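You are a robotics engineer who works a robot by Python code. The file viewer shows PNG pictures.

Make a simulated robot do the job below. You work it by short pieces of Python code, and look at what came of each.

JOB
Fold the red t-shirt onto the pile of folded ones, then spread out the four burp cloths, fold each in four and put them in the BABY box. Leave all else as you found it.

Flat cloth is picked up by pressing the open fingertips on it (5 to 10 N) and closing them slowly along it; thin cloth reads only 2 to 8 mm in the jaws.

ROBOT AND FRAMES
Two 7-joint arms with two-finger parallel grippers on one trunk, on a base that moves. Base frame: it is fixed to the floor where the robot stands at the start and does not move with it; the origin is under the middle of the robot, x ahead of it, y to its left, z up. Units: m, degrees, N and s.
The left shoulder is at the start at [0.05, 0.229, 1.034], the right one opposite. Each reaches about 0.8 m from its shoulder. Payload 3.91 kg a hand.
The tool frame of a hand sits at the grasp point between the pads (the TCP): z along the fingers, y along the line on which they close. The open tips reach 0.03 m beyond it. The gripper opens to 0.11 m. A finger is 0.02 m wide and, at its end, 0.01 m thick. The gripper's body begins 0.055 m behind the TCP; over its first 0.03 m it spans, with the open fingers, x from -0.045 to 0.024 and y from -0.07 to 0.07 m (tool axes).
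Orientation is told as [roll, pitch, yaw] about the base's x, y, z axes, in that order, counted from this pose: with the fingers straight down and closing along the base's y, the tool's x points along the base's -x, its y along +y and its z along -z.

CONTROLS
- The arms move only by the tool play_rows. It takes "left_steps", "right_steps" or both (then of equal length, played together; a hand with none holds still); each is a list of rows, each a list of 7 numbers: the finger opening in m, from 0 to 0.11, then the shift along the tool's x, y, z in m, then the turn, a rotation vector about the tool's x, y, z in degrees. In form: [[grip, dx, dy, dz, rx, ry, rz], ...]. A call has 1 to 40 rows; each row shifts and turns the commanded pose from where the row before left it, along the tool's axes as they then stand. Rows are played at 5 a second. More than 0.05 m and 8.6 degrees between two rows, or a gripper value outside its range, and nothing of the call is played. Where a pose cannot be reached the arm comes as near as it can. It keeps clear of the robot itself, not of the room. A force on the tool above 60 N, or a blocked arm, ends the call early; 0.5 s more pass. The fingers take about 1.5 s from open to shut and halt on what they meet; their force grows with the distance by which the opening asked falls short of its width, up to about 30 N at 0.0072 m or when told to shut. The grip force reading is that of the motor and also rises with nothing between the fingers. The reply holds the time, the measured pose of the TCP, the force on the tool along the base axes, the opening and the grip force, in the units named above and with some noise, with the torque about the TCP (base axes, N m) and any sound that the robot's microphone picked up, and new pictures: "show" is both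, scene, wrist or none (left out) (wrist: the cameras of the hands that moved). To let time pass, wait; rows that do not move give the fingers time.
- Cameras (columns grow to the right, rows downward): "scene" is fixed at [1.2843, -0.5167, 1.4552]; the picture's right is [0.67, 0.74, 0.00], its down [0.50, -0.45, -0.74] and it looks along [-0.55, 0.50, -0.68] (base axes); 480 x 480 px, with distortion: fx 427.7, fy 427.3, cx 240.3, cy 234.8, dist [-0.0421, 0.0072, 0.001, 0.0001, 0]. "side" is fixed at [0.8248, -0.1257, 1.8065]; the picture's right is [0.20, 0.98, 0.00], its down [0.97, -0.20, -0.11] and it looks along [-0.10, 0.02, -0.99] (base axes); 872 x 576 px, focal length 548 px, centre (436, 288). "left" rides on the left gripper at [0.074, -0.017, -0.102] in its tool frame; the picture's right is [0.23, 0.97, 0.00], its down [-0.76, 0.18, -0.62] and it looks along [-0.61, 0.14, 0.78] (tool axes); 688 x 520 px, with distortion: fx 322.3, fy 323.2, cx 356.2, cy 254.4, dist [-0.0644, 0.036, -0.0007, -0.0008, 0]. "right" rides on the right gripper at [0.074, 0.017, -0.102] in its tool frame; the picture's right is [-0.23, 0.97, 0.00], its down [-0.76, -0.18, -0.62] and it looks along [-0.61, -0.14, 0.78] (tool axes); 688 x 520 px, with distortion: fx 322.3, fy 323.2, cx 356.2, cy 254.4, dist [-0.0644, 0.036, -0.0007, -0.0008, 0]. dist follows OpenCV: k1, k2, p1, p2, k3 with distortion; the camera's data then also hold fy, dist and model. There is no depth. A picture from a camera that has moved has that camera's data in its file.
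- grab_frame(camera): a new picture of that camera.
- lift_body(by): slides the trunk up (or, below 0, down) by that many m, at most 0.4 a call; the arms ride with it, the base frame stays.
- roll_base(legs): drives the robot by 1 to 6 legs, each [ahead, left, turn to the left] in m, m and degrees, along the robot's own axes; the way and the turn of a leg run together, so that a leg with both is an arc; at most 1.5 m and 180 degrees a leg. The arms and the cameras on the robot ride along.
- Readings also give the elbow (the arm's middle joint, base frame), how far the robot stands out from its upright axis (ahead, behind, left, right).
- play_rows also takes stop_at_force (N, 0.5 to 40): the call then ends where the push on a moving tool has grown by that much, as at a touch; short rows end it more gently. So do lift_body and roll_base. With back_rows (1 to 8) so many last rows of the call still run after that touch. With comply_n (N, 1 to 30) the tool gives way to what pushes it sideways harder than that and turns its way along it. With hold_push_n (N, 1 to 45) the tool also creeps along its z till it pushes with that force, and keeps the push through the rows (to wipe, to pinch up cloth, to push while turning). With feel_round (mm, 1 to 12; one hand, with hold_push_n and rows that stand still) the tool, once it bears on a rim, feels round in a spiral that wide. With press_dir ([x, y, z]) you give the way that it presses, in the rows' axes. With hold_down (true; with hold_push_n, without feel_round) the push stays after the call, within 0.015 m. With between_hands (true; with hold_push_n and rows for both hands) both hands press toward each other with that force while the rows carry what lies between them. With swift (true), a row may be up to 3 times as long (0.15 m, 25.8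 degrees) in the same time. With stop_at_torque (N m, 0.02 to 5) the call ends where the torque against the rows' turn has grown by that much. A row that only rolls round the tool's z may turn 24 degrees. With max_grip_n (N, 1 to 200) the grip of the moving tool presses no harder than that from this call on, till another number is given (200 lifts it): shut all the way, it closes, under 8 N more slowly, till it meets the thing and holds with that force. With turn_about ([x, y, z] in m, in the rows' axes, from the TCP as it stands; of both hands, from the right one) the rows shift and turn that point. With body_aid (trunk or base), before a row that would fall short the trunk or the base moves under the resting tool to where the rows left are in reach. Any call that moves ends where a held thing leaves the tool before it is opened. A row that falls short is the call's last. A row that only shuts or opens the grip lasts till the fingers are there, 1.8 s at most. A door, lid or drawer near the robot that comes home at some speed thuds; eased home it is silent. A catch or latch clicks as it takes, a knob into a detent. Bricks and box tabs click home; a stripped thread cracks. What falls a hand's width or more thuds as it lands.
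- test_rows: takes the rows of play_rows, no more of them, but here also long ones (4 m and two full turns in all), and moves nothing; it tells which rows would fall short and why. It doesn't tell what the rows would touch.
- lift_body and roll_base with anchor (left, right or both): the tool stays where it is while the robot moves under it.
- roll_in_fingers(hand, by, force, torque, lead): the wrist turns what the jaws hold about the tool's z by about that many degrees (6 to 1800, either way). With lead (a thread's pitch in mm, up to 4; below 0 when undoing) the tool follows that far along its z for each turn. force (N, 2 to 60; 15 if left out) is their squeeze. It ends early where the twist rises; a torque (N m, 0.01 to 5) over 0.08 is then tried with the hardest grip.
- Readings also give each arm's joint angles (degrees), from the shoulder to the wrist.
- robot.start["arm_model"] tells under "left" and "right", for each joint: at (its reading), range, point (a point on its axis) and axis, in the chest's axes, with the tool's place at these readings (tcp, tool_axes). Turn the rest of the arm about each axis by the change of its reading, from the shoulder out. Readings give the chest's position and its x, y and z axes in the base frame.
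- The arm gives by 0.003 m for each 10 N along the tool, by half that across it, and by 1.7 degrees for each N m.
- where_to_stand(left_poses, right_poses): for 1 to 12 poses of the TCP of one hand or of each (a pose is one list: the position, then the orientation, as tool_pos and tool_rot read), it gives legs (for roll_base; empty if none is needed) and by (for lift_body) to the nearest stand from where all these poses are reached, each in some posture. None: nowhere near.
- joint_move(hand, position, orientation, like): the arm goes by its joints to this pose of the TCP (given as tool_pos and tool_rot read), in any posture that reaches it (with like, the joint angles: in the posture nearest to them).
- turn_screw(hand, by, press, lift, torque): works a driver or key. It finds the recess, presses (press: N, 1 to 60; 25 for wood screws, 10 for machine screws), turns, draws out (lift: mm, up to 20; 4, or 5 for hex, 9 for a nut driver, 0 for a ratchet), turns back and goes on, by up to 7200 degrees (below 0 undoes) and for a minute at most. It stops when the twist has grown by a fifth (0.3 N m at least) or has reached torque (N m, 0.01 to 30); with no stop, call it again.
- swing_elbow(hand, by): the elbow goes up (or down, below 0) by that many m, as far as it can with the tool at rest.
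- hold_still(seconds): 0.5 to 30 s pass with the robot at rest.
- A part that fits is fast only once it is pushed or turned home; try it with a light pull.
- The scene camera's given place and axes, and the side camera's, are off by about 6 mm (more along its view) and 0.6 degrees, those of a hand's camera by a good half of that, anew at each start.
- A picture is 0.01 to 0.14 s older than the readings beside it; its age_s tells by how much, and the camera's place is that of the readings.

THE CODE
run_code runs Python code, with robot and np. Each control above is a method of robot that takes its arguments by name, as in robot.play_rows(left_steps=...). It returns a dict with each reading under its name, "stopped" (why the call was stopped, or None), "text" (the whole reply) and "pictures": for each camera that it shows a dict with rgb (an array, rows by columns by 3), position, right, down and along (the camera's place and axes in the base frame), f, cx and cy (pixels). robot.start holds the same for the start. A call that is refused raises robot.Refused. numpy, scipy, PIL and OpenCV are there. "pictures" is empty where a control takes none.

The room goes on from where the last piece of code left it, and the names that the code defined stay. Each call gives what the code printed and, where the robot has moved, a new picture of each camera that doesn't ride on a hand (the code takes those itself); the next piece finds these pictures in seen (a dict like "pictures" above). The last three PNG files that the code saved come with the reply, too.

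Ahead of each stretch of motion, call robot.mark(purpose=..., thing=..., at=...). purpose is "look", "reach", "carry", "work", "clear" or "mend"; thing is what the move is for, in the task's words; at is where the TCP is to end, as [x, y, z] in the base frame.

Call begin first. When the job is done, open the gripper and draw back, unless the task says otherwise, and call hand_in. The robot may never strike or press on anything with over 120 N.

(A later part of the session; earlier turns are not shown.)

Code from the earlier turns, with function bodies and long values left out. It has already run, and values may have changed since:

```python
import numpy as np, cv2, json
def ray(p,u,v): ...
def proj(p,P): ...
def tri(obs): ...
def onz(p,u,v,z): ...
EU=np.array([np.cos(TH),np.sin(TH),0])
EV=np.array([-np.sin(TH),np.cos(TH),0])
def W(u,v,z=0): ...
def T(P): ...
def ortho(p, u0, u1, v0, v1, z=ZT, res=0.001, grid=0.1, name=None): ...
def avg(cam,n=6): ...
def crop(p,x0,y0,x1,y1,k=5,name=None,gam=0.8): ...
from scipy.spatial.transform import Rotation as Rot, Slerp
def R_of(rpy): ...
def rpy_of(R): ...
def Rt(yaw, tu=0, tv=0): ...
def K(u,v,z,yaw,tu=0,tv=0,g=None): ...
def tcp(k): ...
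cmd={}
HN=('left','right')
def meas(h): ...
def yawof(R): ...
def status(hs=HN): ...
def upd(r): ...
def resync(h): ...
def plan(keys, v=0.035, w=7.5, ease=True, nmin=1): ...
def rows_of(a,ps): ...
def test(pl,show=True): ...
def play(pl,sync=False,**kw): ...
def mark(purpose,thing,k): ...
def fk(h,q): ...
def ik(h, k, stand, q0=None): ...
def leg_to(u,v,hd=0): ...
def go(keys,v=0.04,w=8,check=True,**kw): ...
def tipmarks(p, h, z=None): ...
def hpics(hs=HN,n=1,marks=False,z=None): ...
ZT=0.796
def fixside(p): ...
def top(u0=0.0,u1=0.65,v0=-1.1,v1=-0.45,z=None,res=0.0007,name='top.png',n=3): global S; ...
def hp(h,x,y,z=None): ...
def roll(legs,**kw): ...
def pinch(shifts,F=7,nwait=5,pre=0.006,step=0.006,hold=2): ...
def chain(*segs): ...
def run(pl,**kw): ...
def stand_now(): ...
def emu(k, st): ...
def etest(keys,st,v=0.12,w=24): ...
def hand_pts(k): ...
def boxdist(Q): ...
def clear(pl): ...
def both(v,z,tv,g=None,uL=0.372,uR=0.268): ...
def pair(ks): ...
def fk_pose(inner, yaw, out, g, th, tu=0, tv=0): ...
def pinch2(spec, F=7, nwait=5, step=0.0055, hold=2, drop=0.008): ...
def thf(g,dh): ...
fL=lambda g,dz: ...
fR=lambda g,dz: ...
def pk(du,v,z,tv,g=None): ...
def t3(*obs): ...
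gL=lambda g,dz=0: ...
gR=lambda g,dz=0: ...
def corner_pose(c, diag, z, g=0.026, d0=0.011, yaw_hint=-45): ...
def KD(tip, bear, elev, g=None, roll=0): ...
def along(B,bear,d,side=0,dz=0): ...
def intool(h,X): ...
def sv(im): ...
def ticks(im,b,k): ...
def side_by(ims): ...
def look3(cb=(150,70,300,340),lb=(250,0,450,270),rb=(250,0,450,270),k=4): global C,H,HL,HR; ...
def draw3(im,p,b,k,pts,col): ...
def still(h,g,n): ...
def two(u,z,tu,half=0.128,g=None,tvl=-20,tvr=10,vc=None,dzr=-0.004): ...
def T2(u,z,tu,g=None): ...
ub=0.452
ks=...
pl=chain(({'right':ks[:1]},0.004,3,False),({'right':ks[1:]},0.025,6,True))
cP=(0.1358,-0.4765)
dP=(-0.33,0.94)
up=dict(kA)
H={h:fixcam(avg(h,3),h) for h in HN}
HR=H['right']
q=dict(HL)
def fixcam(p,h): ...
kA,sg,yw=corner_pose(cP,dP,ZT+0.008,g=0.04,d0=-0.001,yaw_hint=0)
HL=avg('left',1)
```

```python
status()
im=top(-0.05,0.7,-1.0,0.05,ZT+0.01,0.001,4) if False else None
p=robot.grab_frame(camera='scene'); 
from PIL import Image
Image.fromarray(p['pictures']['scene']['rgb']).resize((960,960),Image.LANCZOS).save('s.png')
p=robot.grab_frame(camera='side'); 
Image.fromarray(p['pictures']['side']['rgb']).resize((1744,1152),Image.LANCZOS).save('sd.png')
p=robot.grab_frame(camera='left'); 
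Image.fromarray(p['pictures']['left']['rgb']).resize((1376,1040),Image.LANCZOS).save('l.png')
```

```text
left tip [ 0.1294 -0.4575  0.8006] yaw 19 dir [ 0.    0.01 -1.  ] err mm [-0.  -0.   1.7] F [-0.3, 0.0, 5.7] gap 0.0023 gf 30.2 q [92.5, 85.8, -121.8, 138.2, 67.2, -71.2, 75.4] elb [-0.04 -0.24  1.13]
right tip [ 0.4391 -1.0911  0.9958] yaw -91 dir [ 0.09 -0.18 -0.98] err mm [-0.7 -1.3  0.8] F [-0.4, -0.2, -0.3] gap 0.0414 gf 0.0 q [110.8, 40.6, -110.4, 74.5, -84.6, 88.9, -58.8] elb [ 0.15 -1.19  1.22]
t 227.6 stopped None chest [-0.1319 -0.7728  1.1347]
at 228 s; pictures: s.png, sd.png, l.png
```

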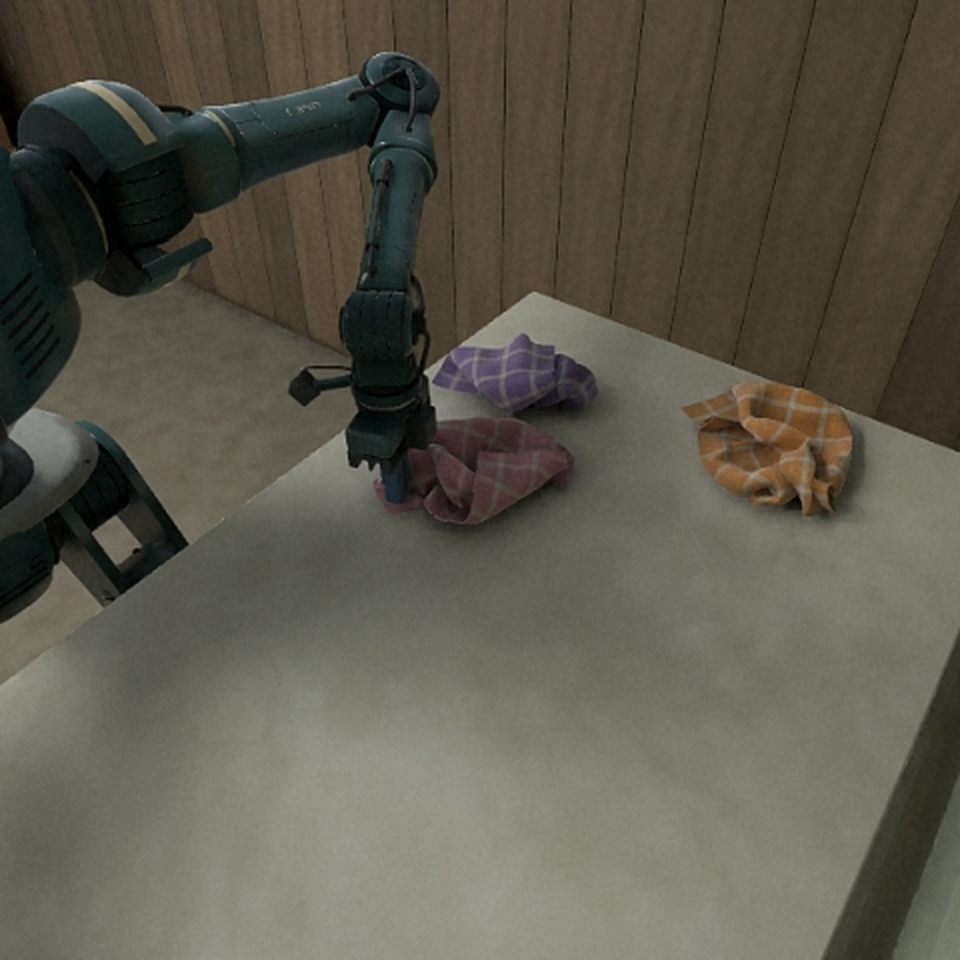

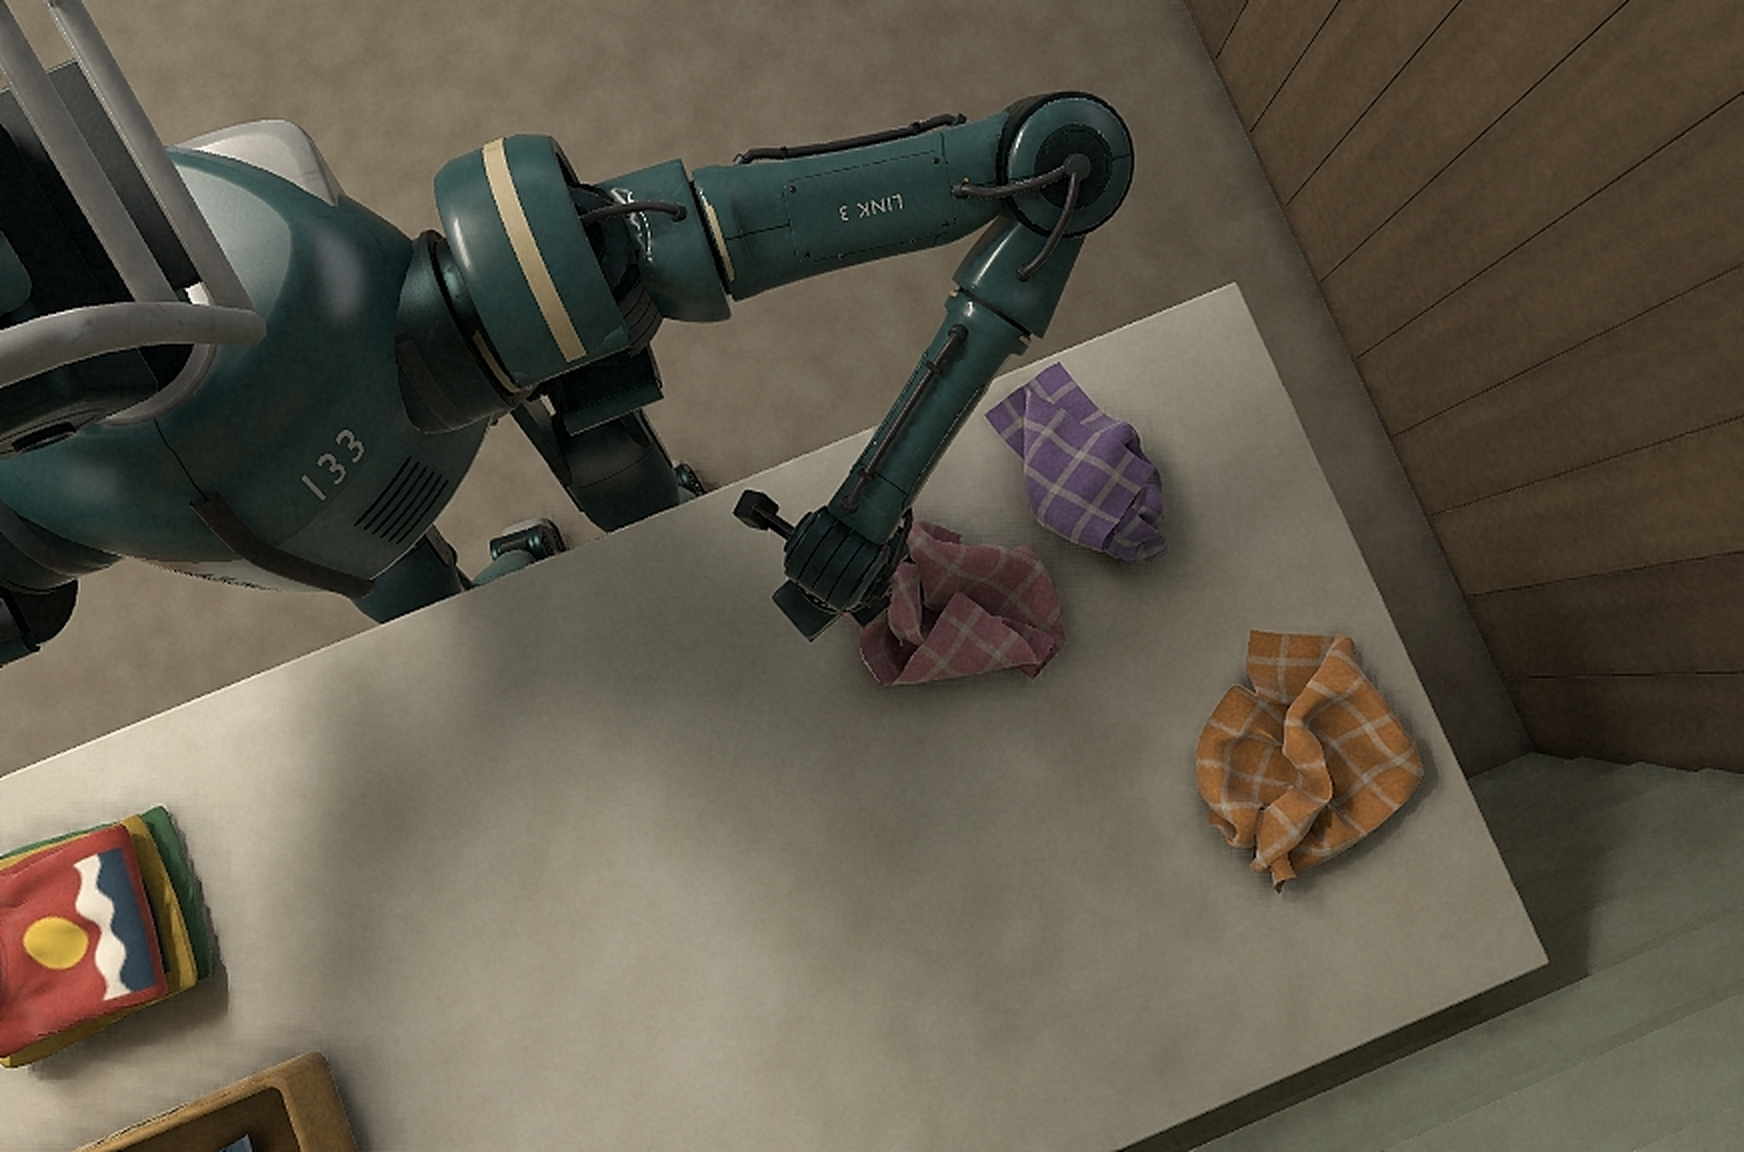

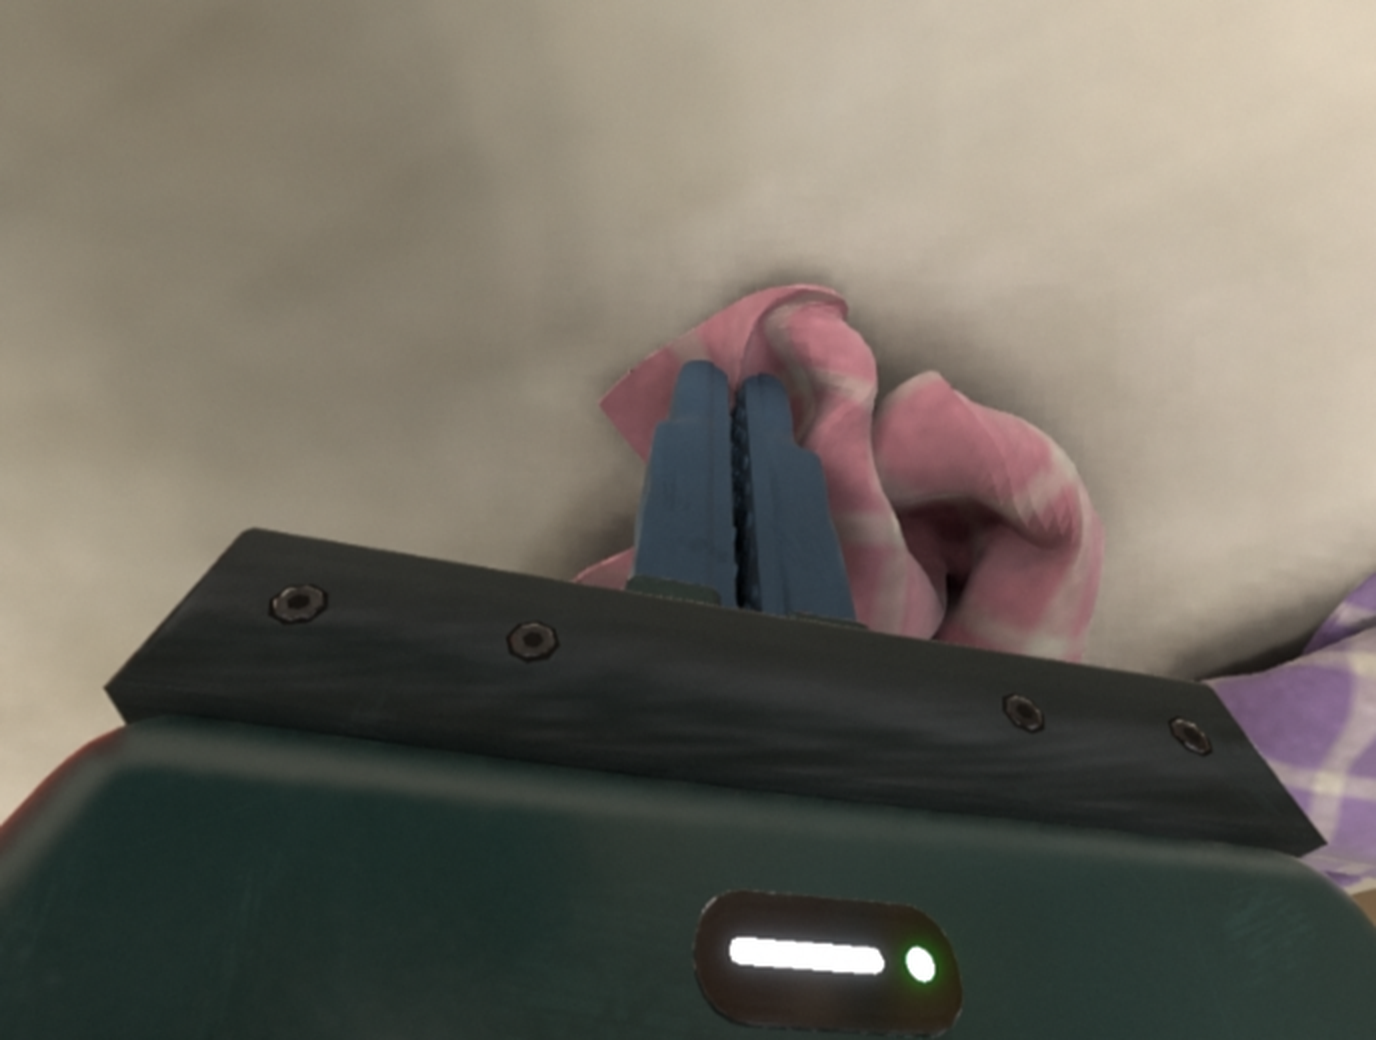

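```python
L=[K(0.133,-0.46,0.85,19,2,0),K(0.18,-0.495,0.99,15,10,2),K(0.26,-0.555,1.14,10,18,4),K(0.32,-0.60,1.24,8,22,5)]
R=[KD((0.43,-1.06,1.02),88,-82),KD((0.39,-0.97,1.07),82,-58),KD((0.34,-0.85,1.12),75,-30),KD((0.305,-0.725,1.155),70,-5,g=0.024)]
pl=plan({'left':L,'right':R},0.04,8); print(len(pl['left'])); test(pl); print(clear(pl))
```

```text
16
TEST left hand would fall short: row 4 (row 4: joint 4 at its end (1 is at the shoulder); short by 0.012 m and 1.0 degrees; another posture of the arm reaches the last pose; with body_aid the robot looks for a place from which the rows are in reach)
{'left': (np.float64(0.539), np.float64(0.096)), 'right': (np.float64(0.14), np.float64(0.28))}
at 228 s; pictures: scene, side
```

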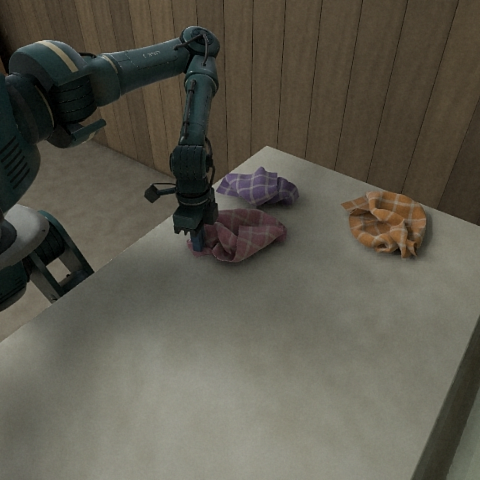

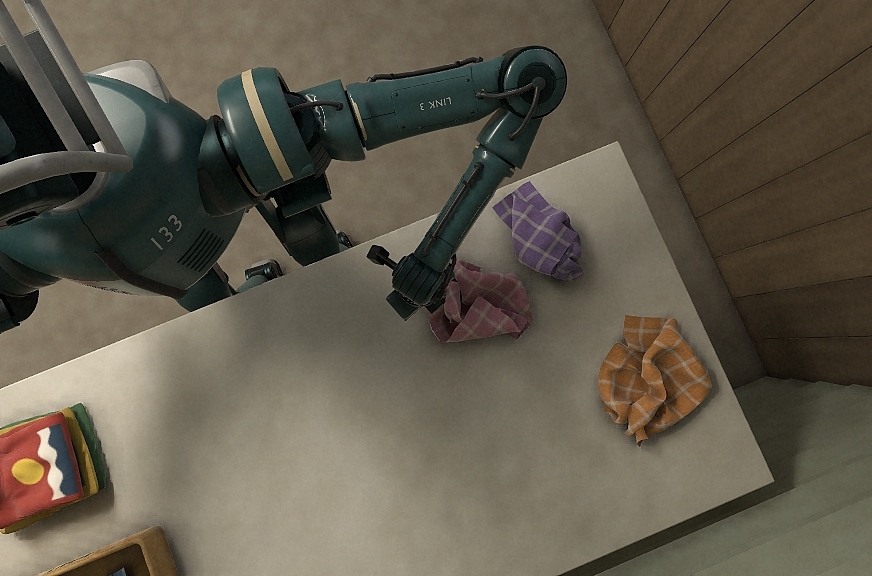

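```python
L=[K(0.14,-0.46,0.845,19,1,0),K(0.215,-0.495,0.98,15,8,2),K(0.28,-0.555,1.13,10,16,4),K(0.32,-0.60,1.24,8,22,5)]
pl=plan({'left':L,'right':R},0.035,8); print(len(pl['left'])); t=test(pl)
if 'every row is in reach' in t['text']:
    mark('work','pink burp cloth',L[-1]); r=play(pl); status()
    look3(cb=(130,40,330,360),lb=(230,0,480,320),rb=(200,0,500,320),k=2)
    hpics()
```

```text
17
TEST every row is in reach
left tip [ 0.3191 -0.6008  1.2391] yaw 8 dir [ 0.37  0.08 -0.92] err mm [-0.7 -1.  -0.9] F [-0.3, -1.9, -0.5] gap 0.0023 gf 29.7 q [135.5, 35.9, -92.4, 93.1, 107.4, -104.3, 65.2] elb [ 0.1  -0.38  1.32]
right tip [ 0.3058 -0.7251  1.155 ] yaw -111 dir [ 0.34  0.94 -0.09] err mm [ 0.8  0.1 -0. ] F [2.4, -1.6, 1.2] gap 0.0255 gf 0.1 q [123.2, 42.7, -119.6, 123.7, -63.3, -12.1, -8.8] elb [ 0.12 -1.2   1.26]
t 231.4 stopped None chest [-0.1319 -0.7725  1.1363]
at 233 s; pictures: scene, side, p18.png, hands.png
```

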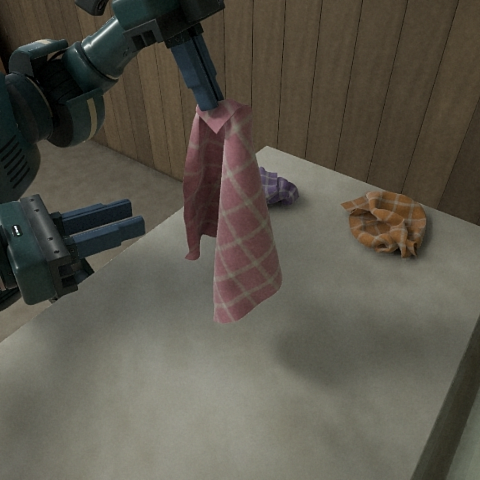

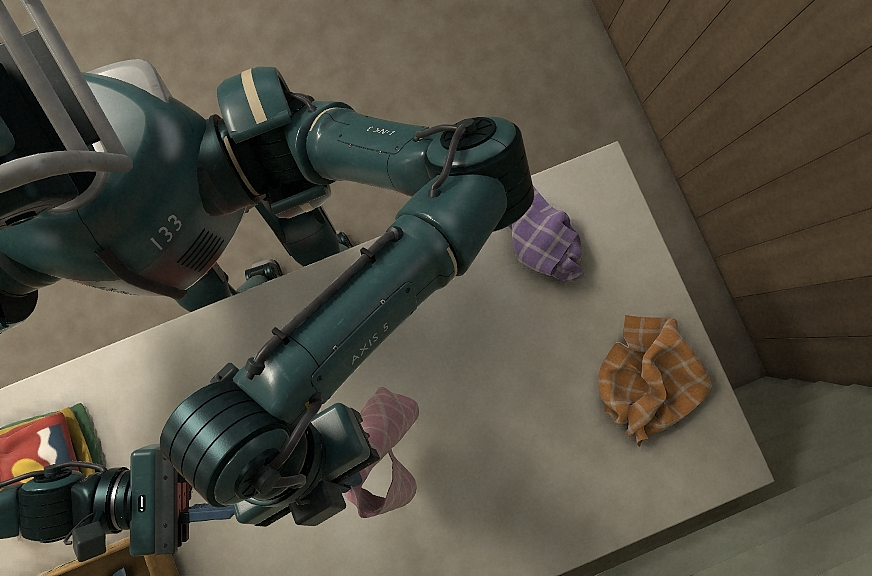

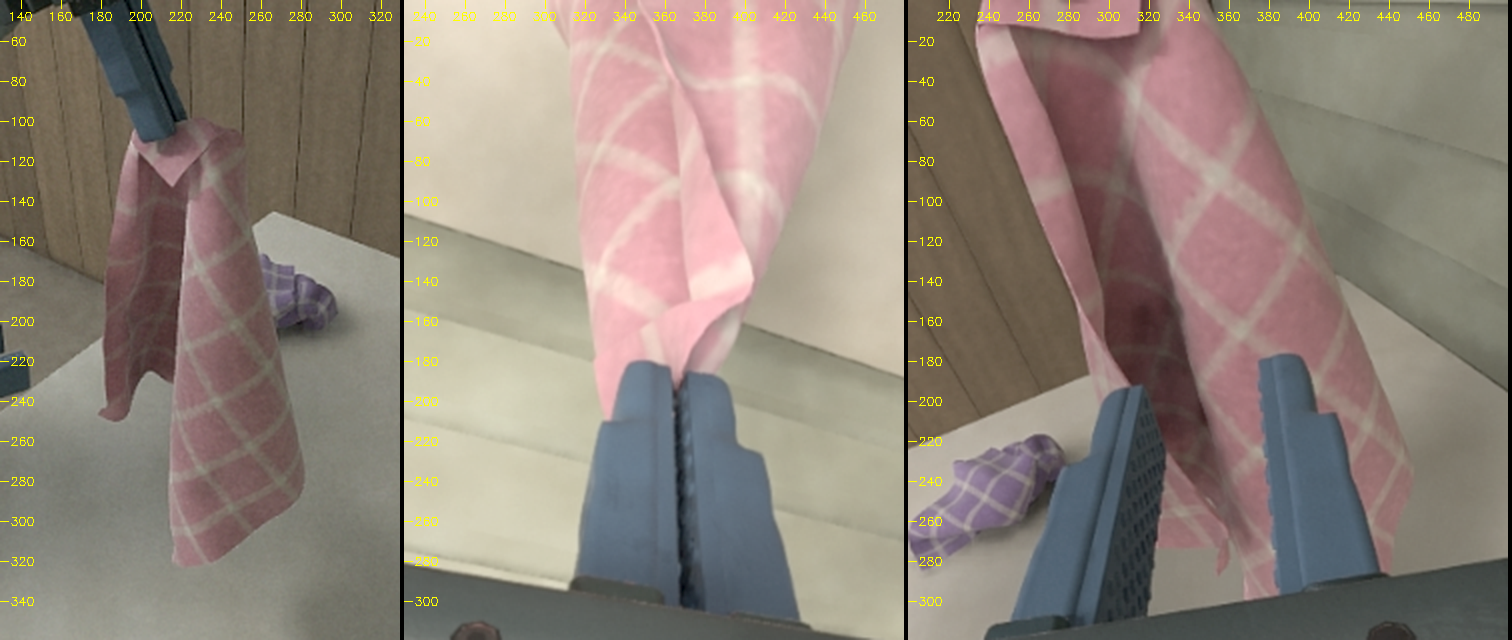

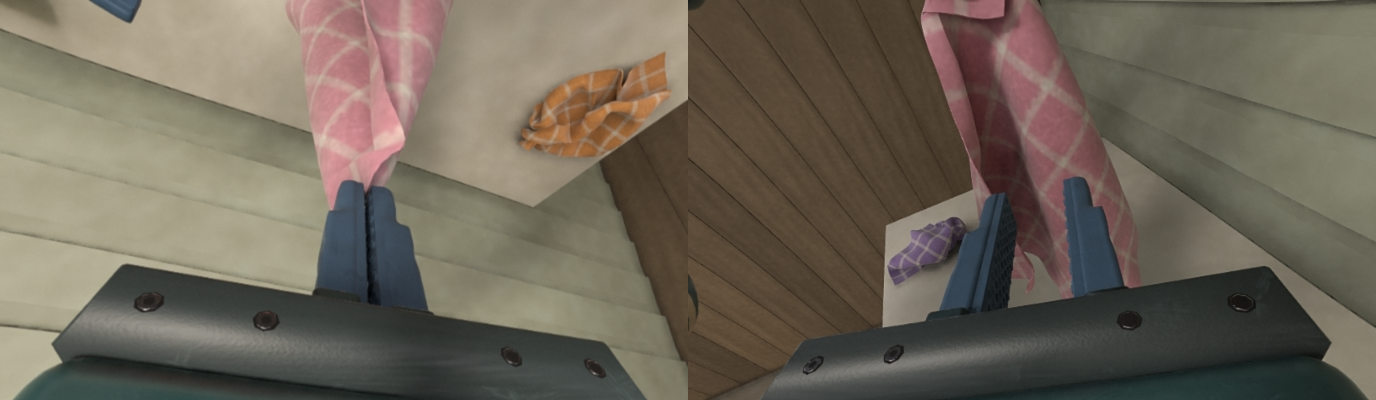

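```python
C=avg('scene',4); S=fixside(avg('side',4)); HR=fixcam(avg('right',3),'right'); HL=fixcam(avg('left',3),'left')
sv(side_by([ticks(crop(C,160,90,310,340,4,gam=.7),(160,90,310,340),4),ticks(crop(S,320,370,440,535,6,gam=.7),(320,370,440,535),6)]))
sv(side_by([ticks(crop(HR,220,0,480,320,3,gam=.8),(220,0,480,320),3),ticks(crop(HL,260,0,480,220,4,gam=.9),(260,0,480,220),4)]))
```

```text
at 237 s; pictures: p19.png, p20.png
```

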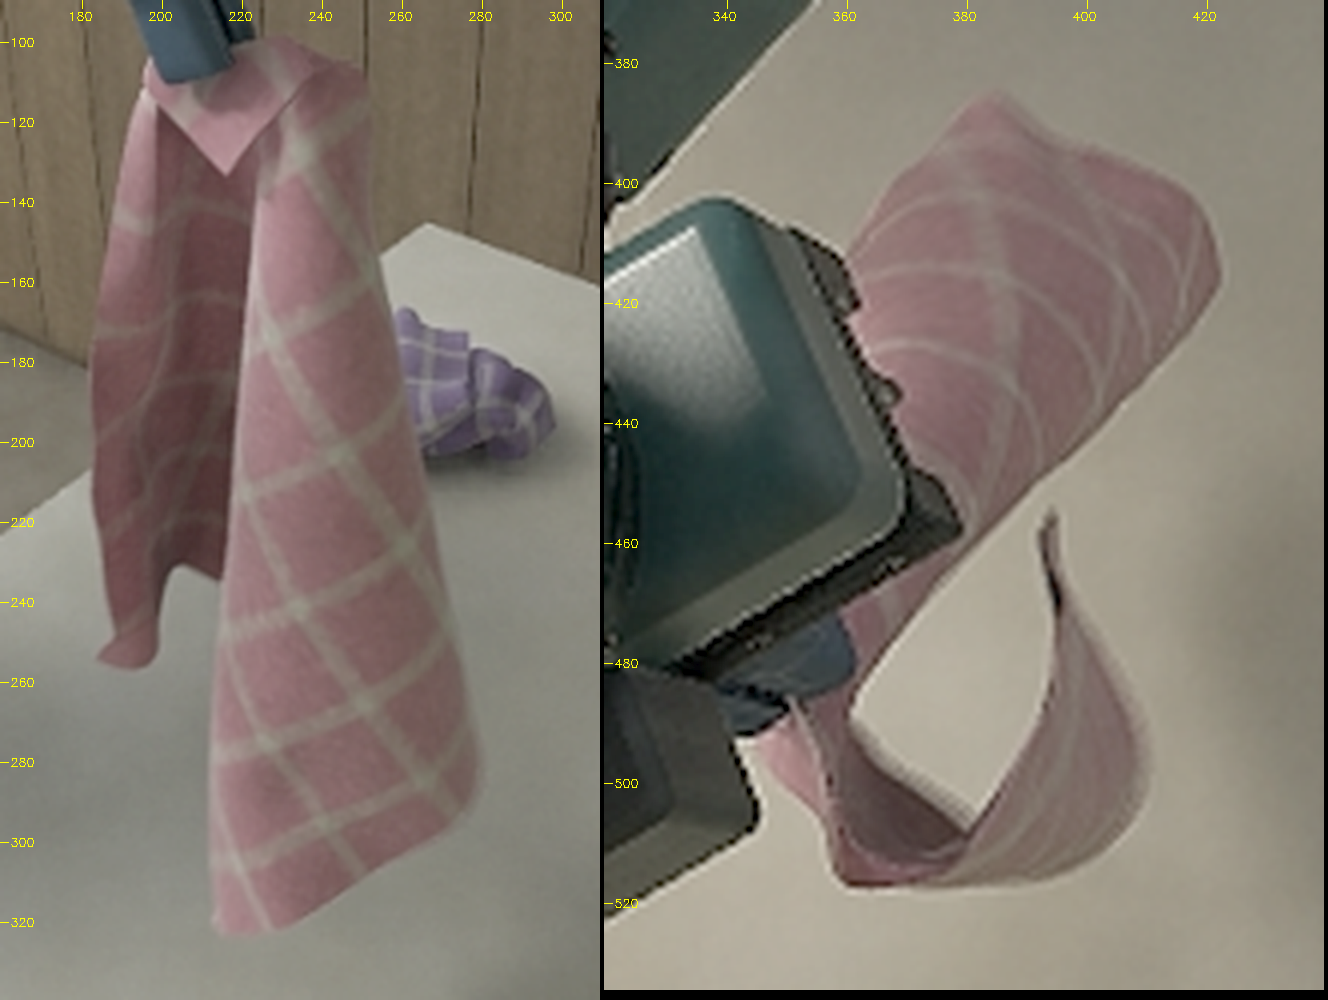

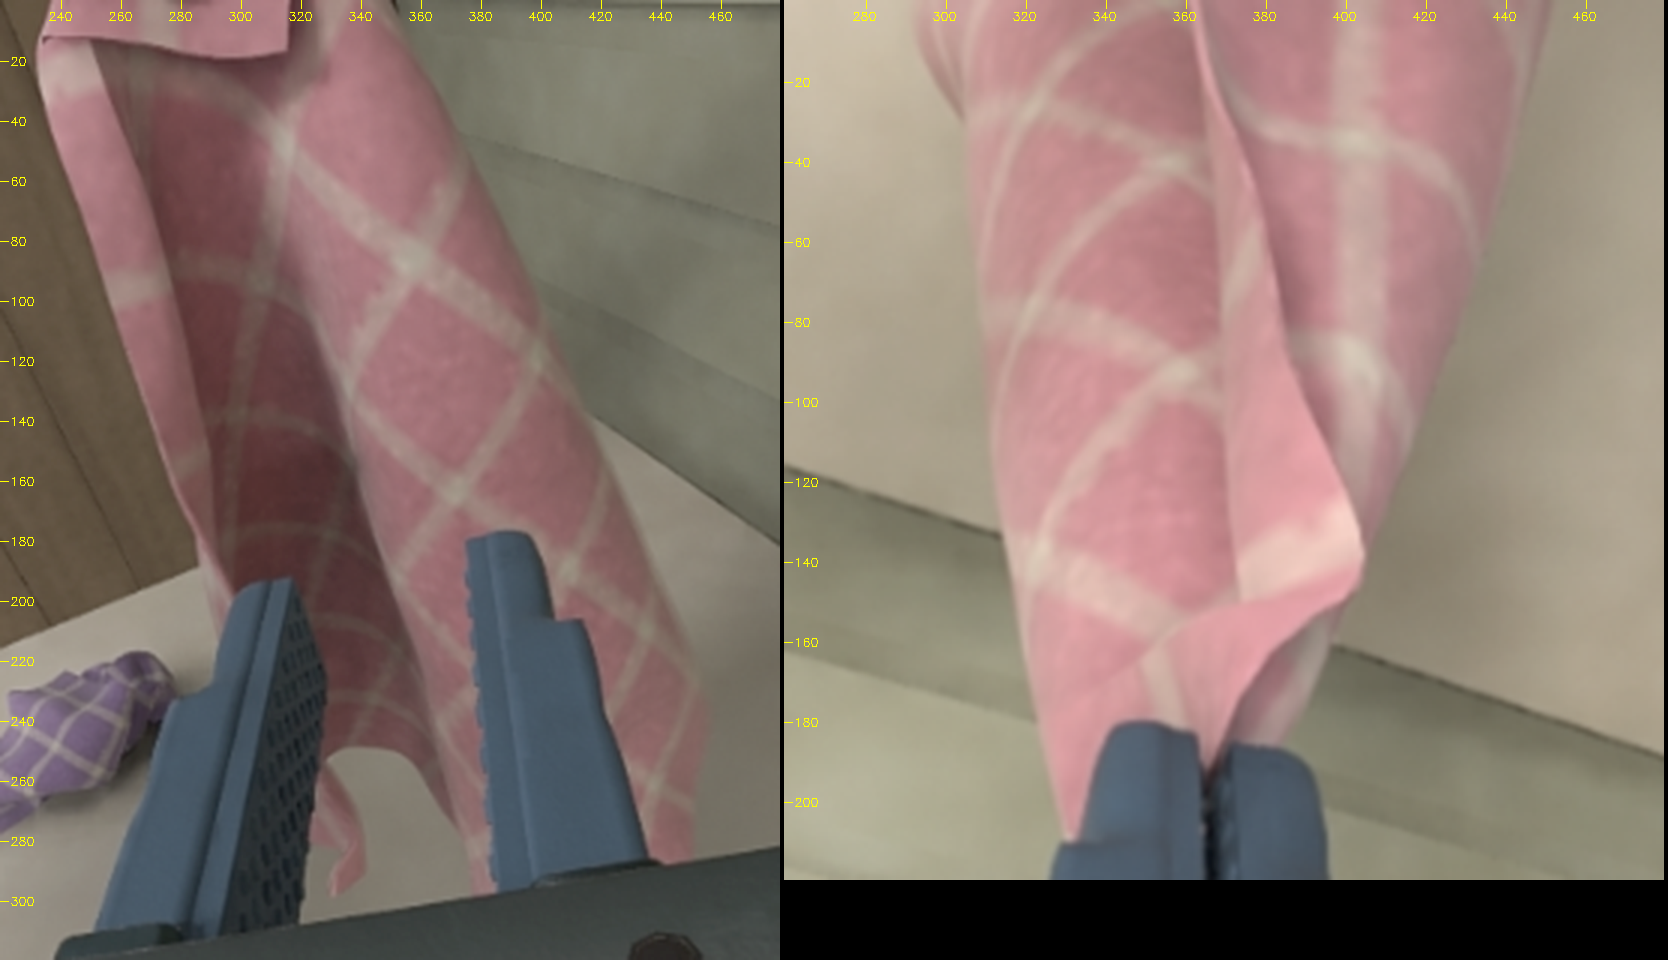

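```python
ims=[];ims2=[]
for i in range(5):
    C=avg('scene',1); HR=fixcam(avg('right',1),'right')
    ims.append(ticks(crop(C,170,180,230,280,5,gam=.7),(170,180,230,280),5)); ims2.append(ticks(crop(HR,280,200,380,320,4,gam=.7),(280,200,380,320),4))
sv(side_by(ims)); sv(side_by(ims2[:4]))
print(t3((C,183,253),(HR,331,298)))
```

```text
(array([ 0.2778, -0.642 ,  1.0136]), np.float64(0.0035))
at 238 s; pictures: p21.png, p22.png
```

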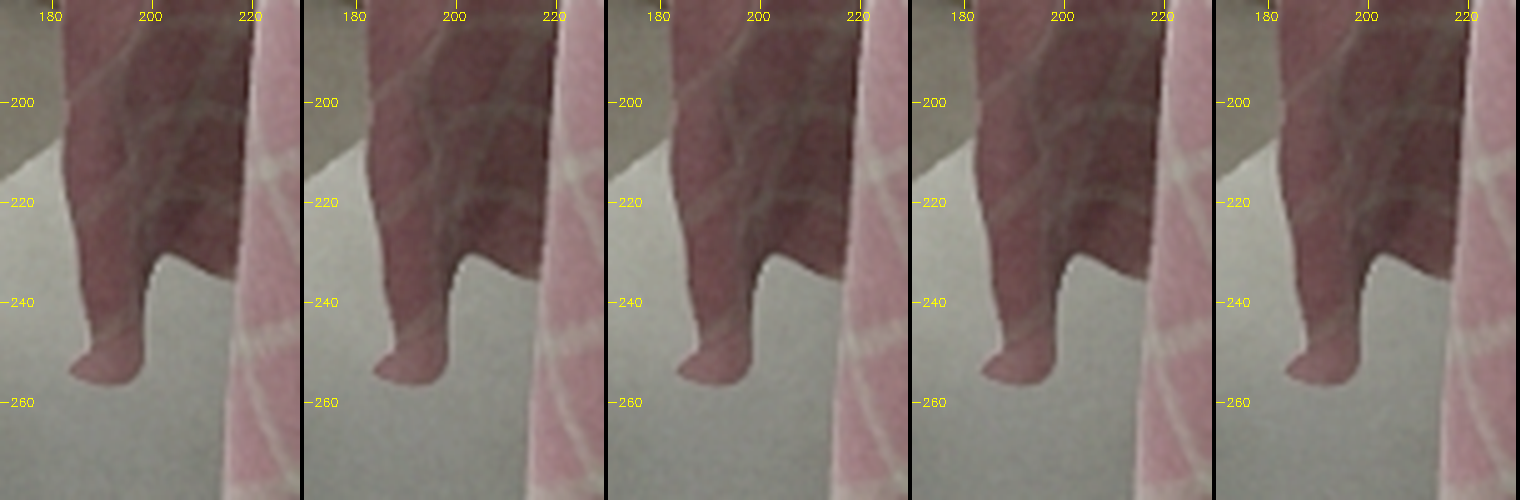

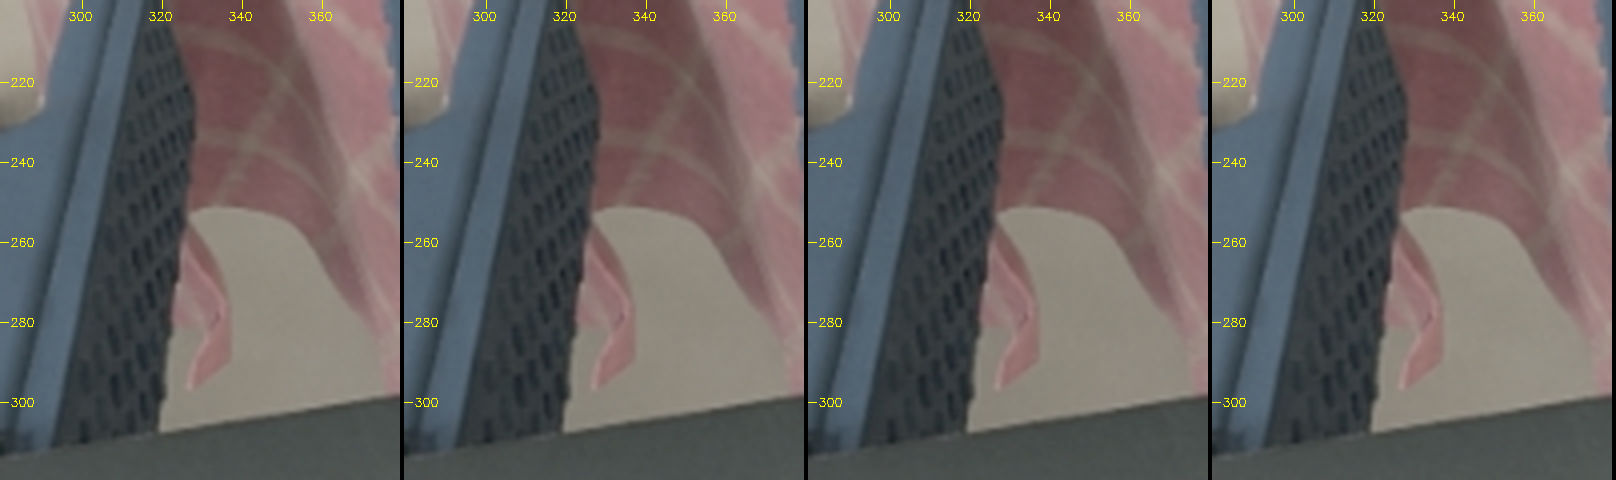

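```python
C=avg('scene',5); HR=fixcam(avg('right',3),'right')
print('tip',t3((C,183.2,253.5),(HR,327,297)))
print('lobe',t3((C,197,253),(HR,337.5,289)))
print('notch',t3((C,203,230.5),(HR,334,251.5)))
print('tail',t3((C,216,133),(HR,312,17)))
print('far corner', t3((C,214.5,322),(S,360,516)), t3((C,214.5,322),(S,380,510)),t3((C,214.5,322),(S,393,455)))
sv(side_by([ticks(crop(C,170,100,240,270,6,gam=.6),(170,100,240,270),6),ticks(crop(HR,225,0,385,310,4,gam=.7),(225,0,385,310),4)]))
print(T(C['position']),T(HR['position']),T(S['position']))
```

```text
tip (array([ 0.275 , -0.6381,  1.0102]), np.float64(0.0016))
lobe (array([ 0.2869, -0.6232,  1.0025]), np.float64(0.0046))
notch (array([ 0.2971, -0.6171,  1.0466]), np.float64(0.0061))
tail (array([ 0.335 , -0.6213,  1.2195]), np.float64(0.0022))
far corner (array([ 0.3944, -0.6766,  0.9898]), np.float64(0.0223)) (array([ 0.3934, -0.6585,  0.9727]), np.float64(0.0339)) (array([ 0.3455, -0.6182,  0.8859]), np.float64(0.026))
[ 0.6081 -0.9407  1.4552] [ 0.2816 -0.8485  1.2402] [ 0.226  -0.4676  1.8125]
at 238 s; pictures: p23.png
```

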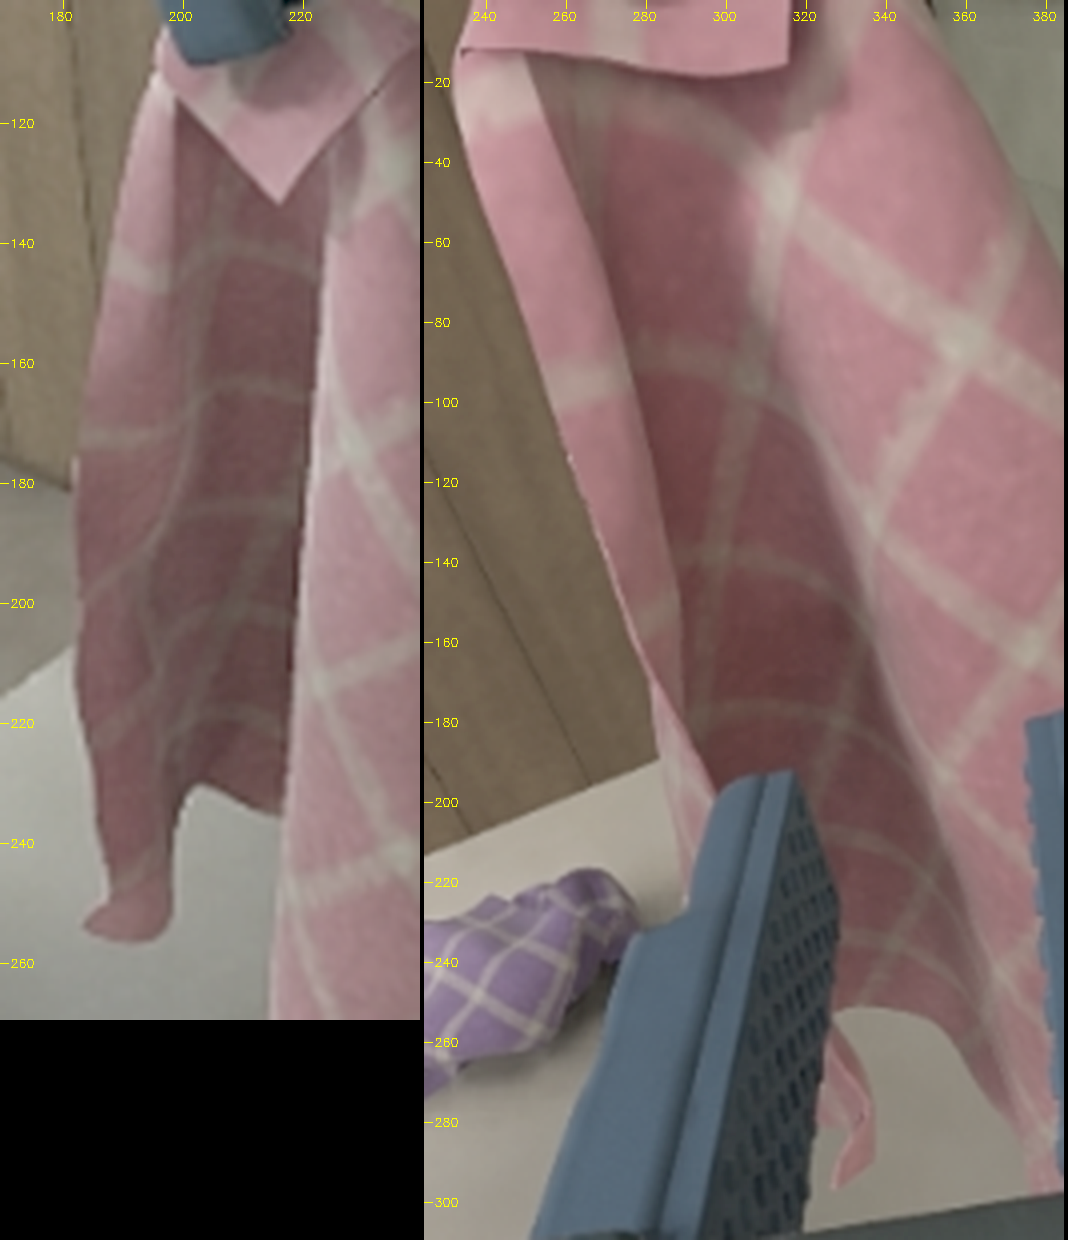

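```python
Rk=[KD((0.285,-0.715,1.08),76,-7,g=0.03),KD((0.272,-0.672,1.022),80,-8,g=0.036)]
mark('reach','pink burp cloth',Rk[-1]); r=go({'right':Rk},0.035,8); status()
look3(cb=(130,150,260,340),lb=None,rb=(250,60,460,300),k=4)
```

```text
left tip [ 0.3193 -0.6009  1.2394] yaw 8 dir [ 0.37  0.08 -0.92] err mm [-0.5 -1.  -0.6] F [0.0, -2.0, -0.6] gap 0.0023 gf 30.6 q [135.6, 35.7, -92.3, 92.7, 107.4, -104.5, 65.0] elb [ 0.1  -0.38  1.32]
right tip [ 0.2725 -0.6722  1.0213] yaw -101 dir [ 0.17  0.97 -0.14] err mm [ 0.5 -0.1 -0.7] F [2.4, -1.5, 2.0] gap 0.0357 gf 0.2 q [99.8, 33.5, -117.5, 118.5, -79.4, -15.6, -12.7] elb [ 0.18 -1.16  1.17]
t 239.3 stopped None chest [-0.1318 -0.7728  1.1346]
at 240 s; pictures: scene, side, p24.png
```

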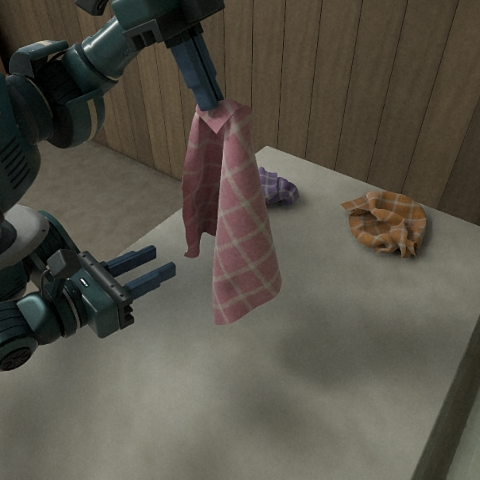

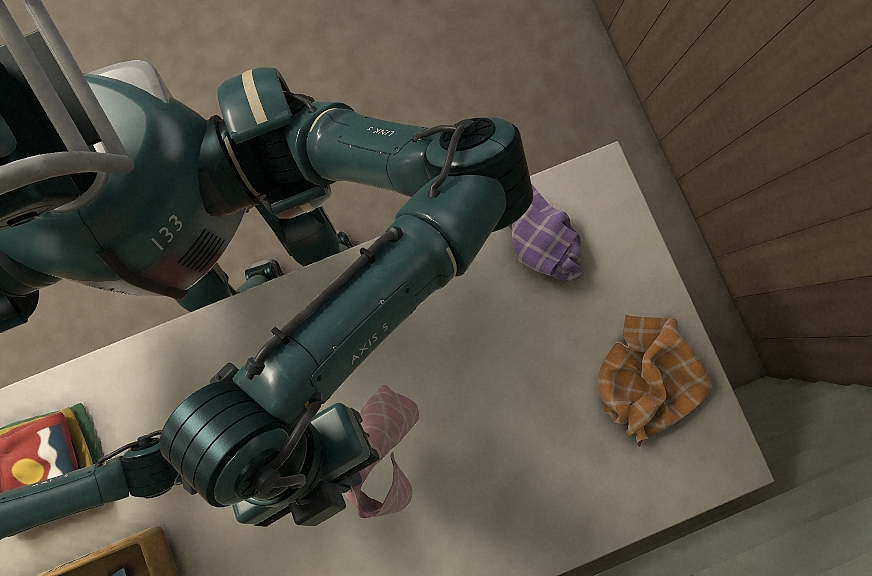

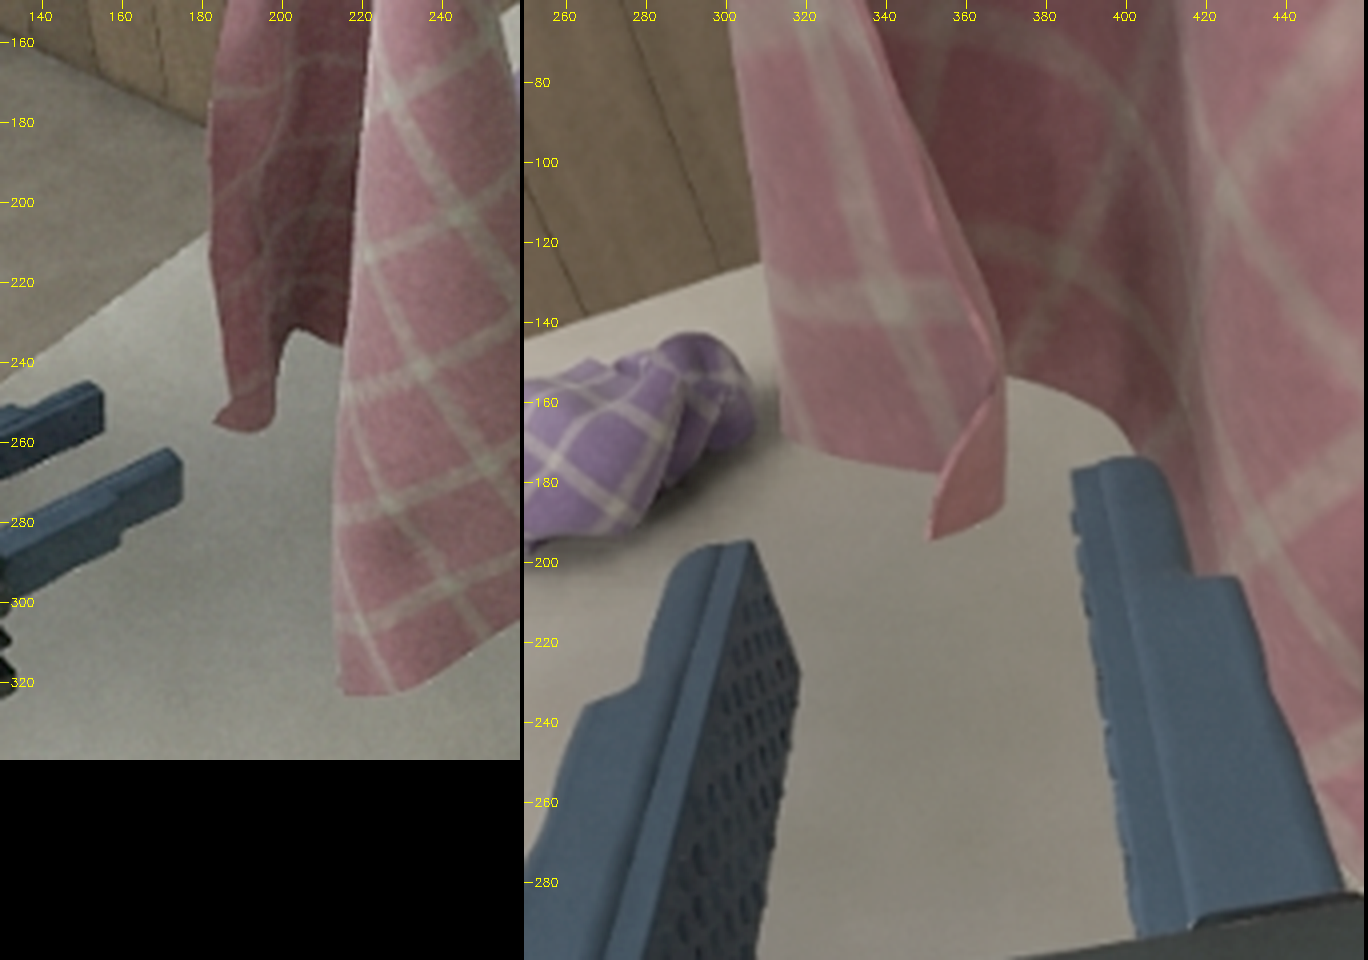

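```python
HRold=HR
C=avg('scene',4); HR=fixcam(avg('right',3),'right')
sv(side_by([ticks(crop(C,170,190,220,270,10,gam=.6),(170,190,220,270),10),ticks(crop(HR,280,20,400,210,5,gam=.8),(280,20,400,210),5)]))
for nm,a,b in [('tip',(183,255),(351,194)),('lobe',(197,255),(369,185)),('kink',(187.5,249),(366,155))]:
    X,e=t3((C,*a),(HR,*b)); print(nm,X,e,intool('right',W(*X)))
```

```text
tip [ 0.2742 -0.6375  1.0056] 0.002 [-0.0108 -0.0044  0.0363]
lobe [ 0.2866 -0.6211  0.998 ] 0.0033 [-0.0157  0.005   0.0555]
kink [ 0.2875 -0.6394  1.0275] 0.0019 [0.011  0.009  0.0337]
at 240 s; pictures: p25.png
```

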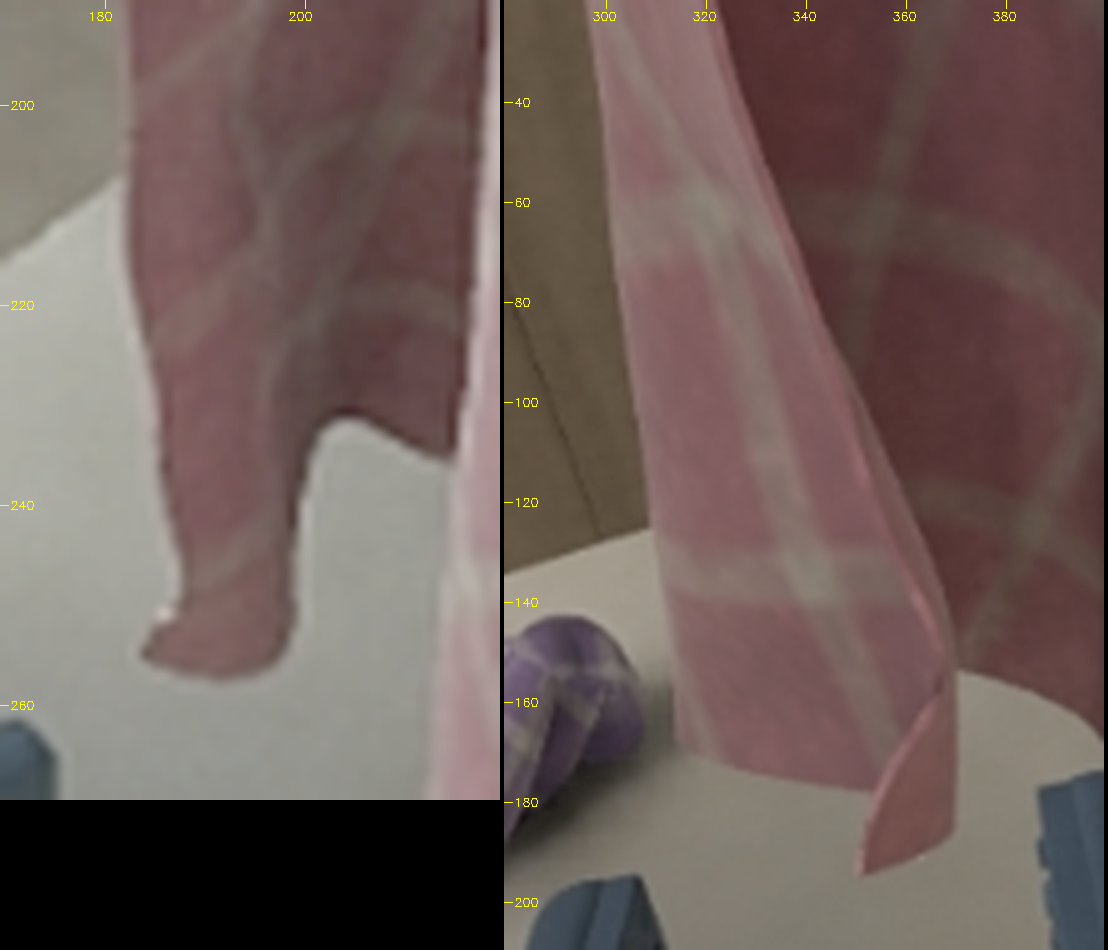

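```python
m=cmd['right']; 
def toolmove(h,d,g=None):
    m=cmd[h]; return dict(tip=m['tip']+m['R']@np.array(d),R=m['R'].copy(),g=g)
k1=toolmove('right',[-0.003,0.001,0.058],0.034)
mark('reach','pink burp cloth',k1)
pl=plan({'right':[k1]},0.022,8)
for g in (0.024,0.014,0.006,0.0,0.0): pl['right'].append(dict(k1,g=g))
r=run(pl); status()
look3(cb=(130,80,290,340),lb=None,rb=(250,60,460,300),k=4)
print([ (j['range']) for j in robot.start['arm_model']['left']['joints']] if 'joints' in robot.start['arm_model']['left'] else robot.start['arm_model']['left'])
```

```text
left tip [ 0.3195 -0.6005  1.2391] yaw 8 dir [ 0.37  0.08 -0.92] err mm [-0.4 -0.6 -0.9] F [-0.1, -1.8, -0.5] gap 0.0023 gf 30.1 q [135.4, 36.0, -92.4, 93.2, 107.3, -104.3, 65.3] elb [ 0.1  -0.38  1.32]
right tip [ 0.2837 -0.6162  1.0098] yaw -100 dir [ 0.17  0.97 -0.14] err mm [ 0.8 -0.  -1.2] F [2.2, -1.5, 2.0] gap 0.0019 gf 30.0 q [98.6, 21.5, -118.0, 110.3, -68.9, -19.1, -19.7] elb [ 0.21 -1.1   1.17]
t 242.7 stopped None chest [-0.1317 -0.7725  1.1373]
{'at': [125.61, 41.92, -105.32, 92.49, 116.67, -98.34, 49.32], 'range': [[-66.0, 170.0], [-23.0, 147.0], [-147.0, 147.0], [2.0, 144.0], [-164.0, 164.0], [-115.0, 115.0], [-172.0, 172.0]], 'point': [[0.05, 0.1646, 0.0], [0.05, 0.229, 0.0], [0.1063, 0.2911, 0.0403], [0.2511, 0.4218, 0.1375], [0.3262, 0.3629, 0.1599], [0.459, 0.2107, 0.1888], [0.4586, 0.2107, 0.1338]], 'axis': [[0.0, -1.0, 0.0], [-0.5823, 0.0, 0.813], [-0.6049, -0.6681, -0.4333], [0.4181, 0.1966, -0.8869], [-0.6508, 0.746, -0.1415], [-0.754, -0.6568, 0.0051], [0.0062, 0.0006, 1.0]], 'slides': [False, False, False, False, False, False, False], 'tcp': [0.4578, 0.2106, -0.0012], 'tool_axes': [[-1.0, -0.0066, 0.0062], [-0.0066, 1.0, -0.0005], [-0.0062, -0.0006, -1.0]]}
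at 243 s; pictures: scene, side, p26.png
```

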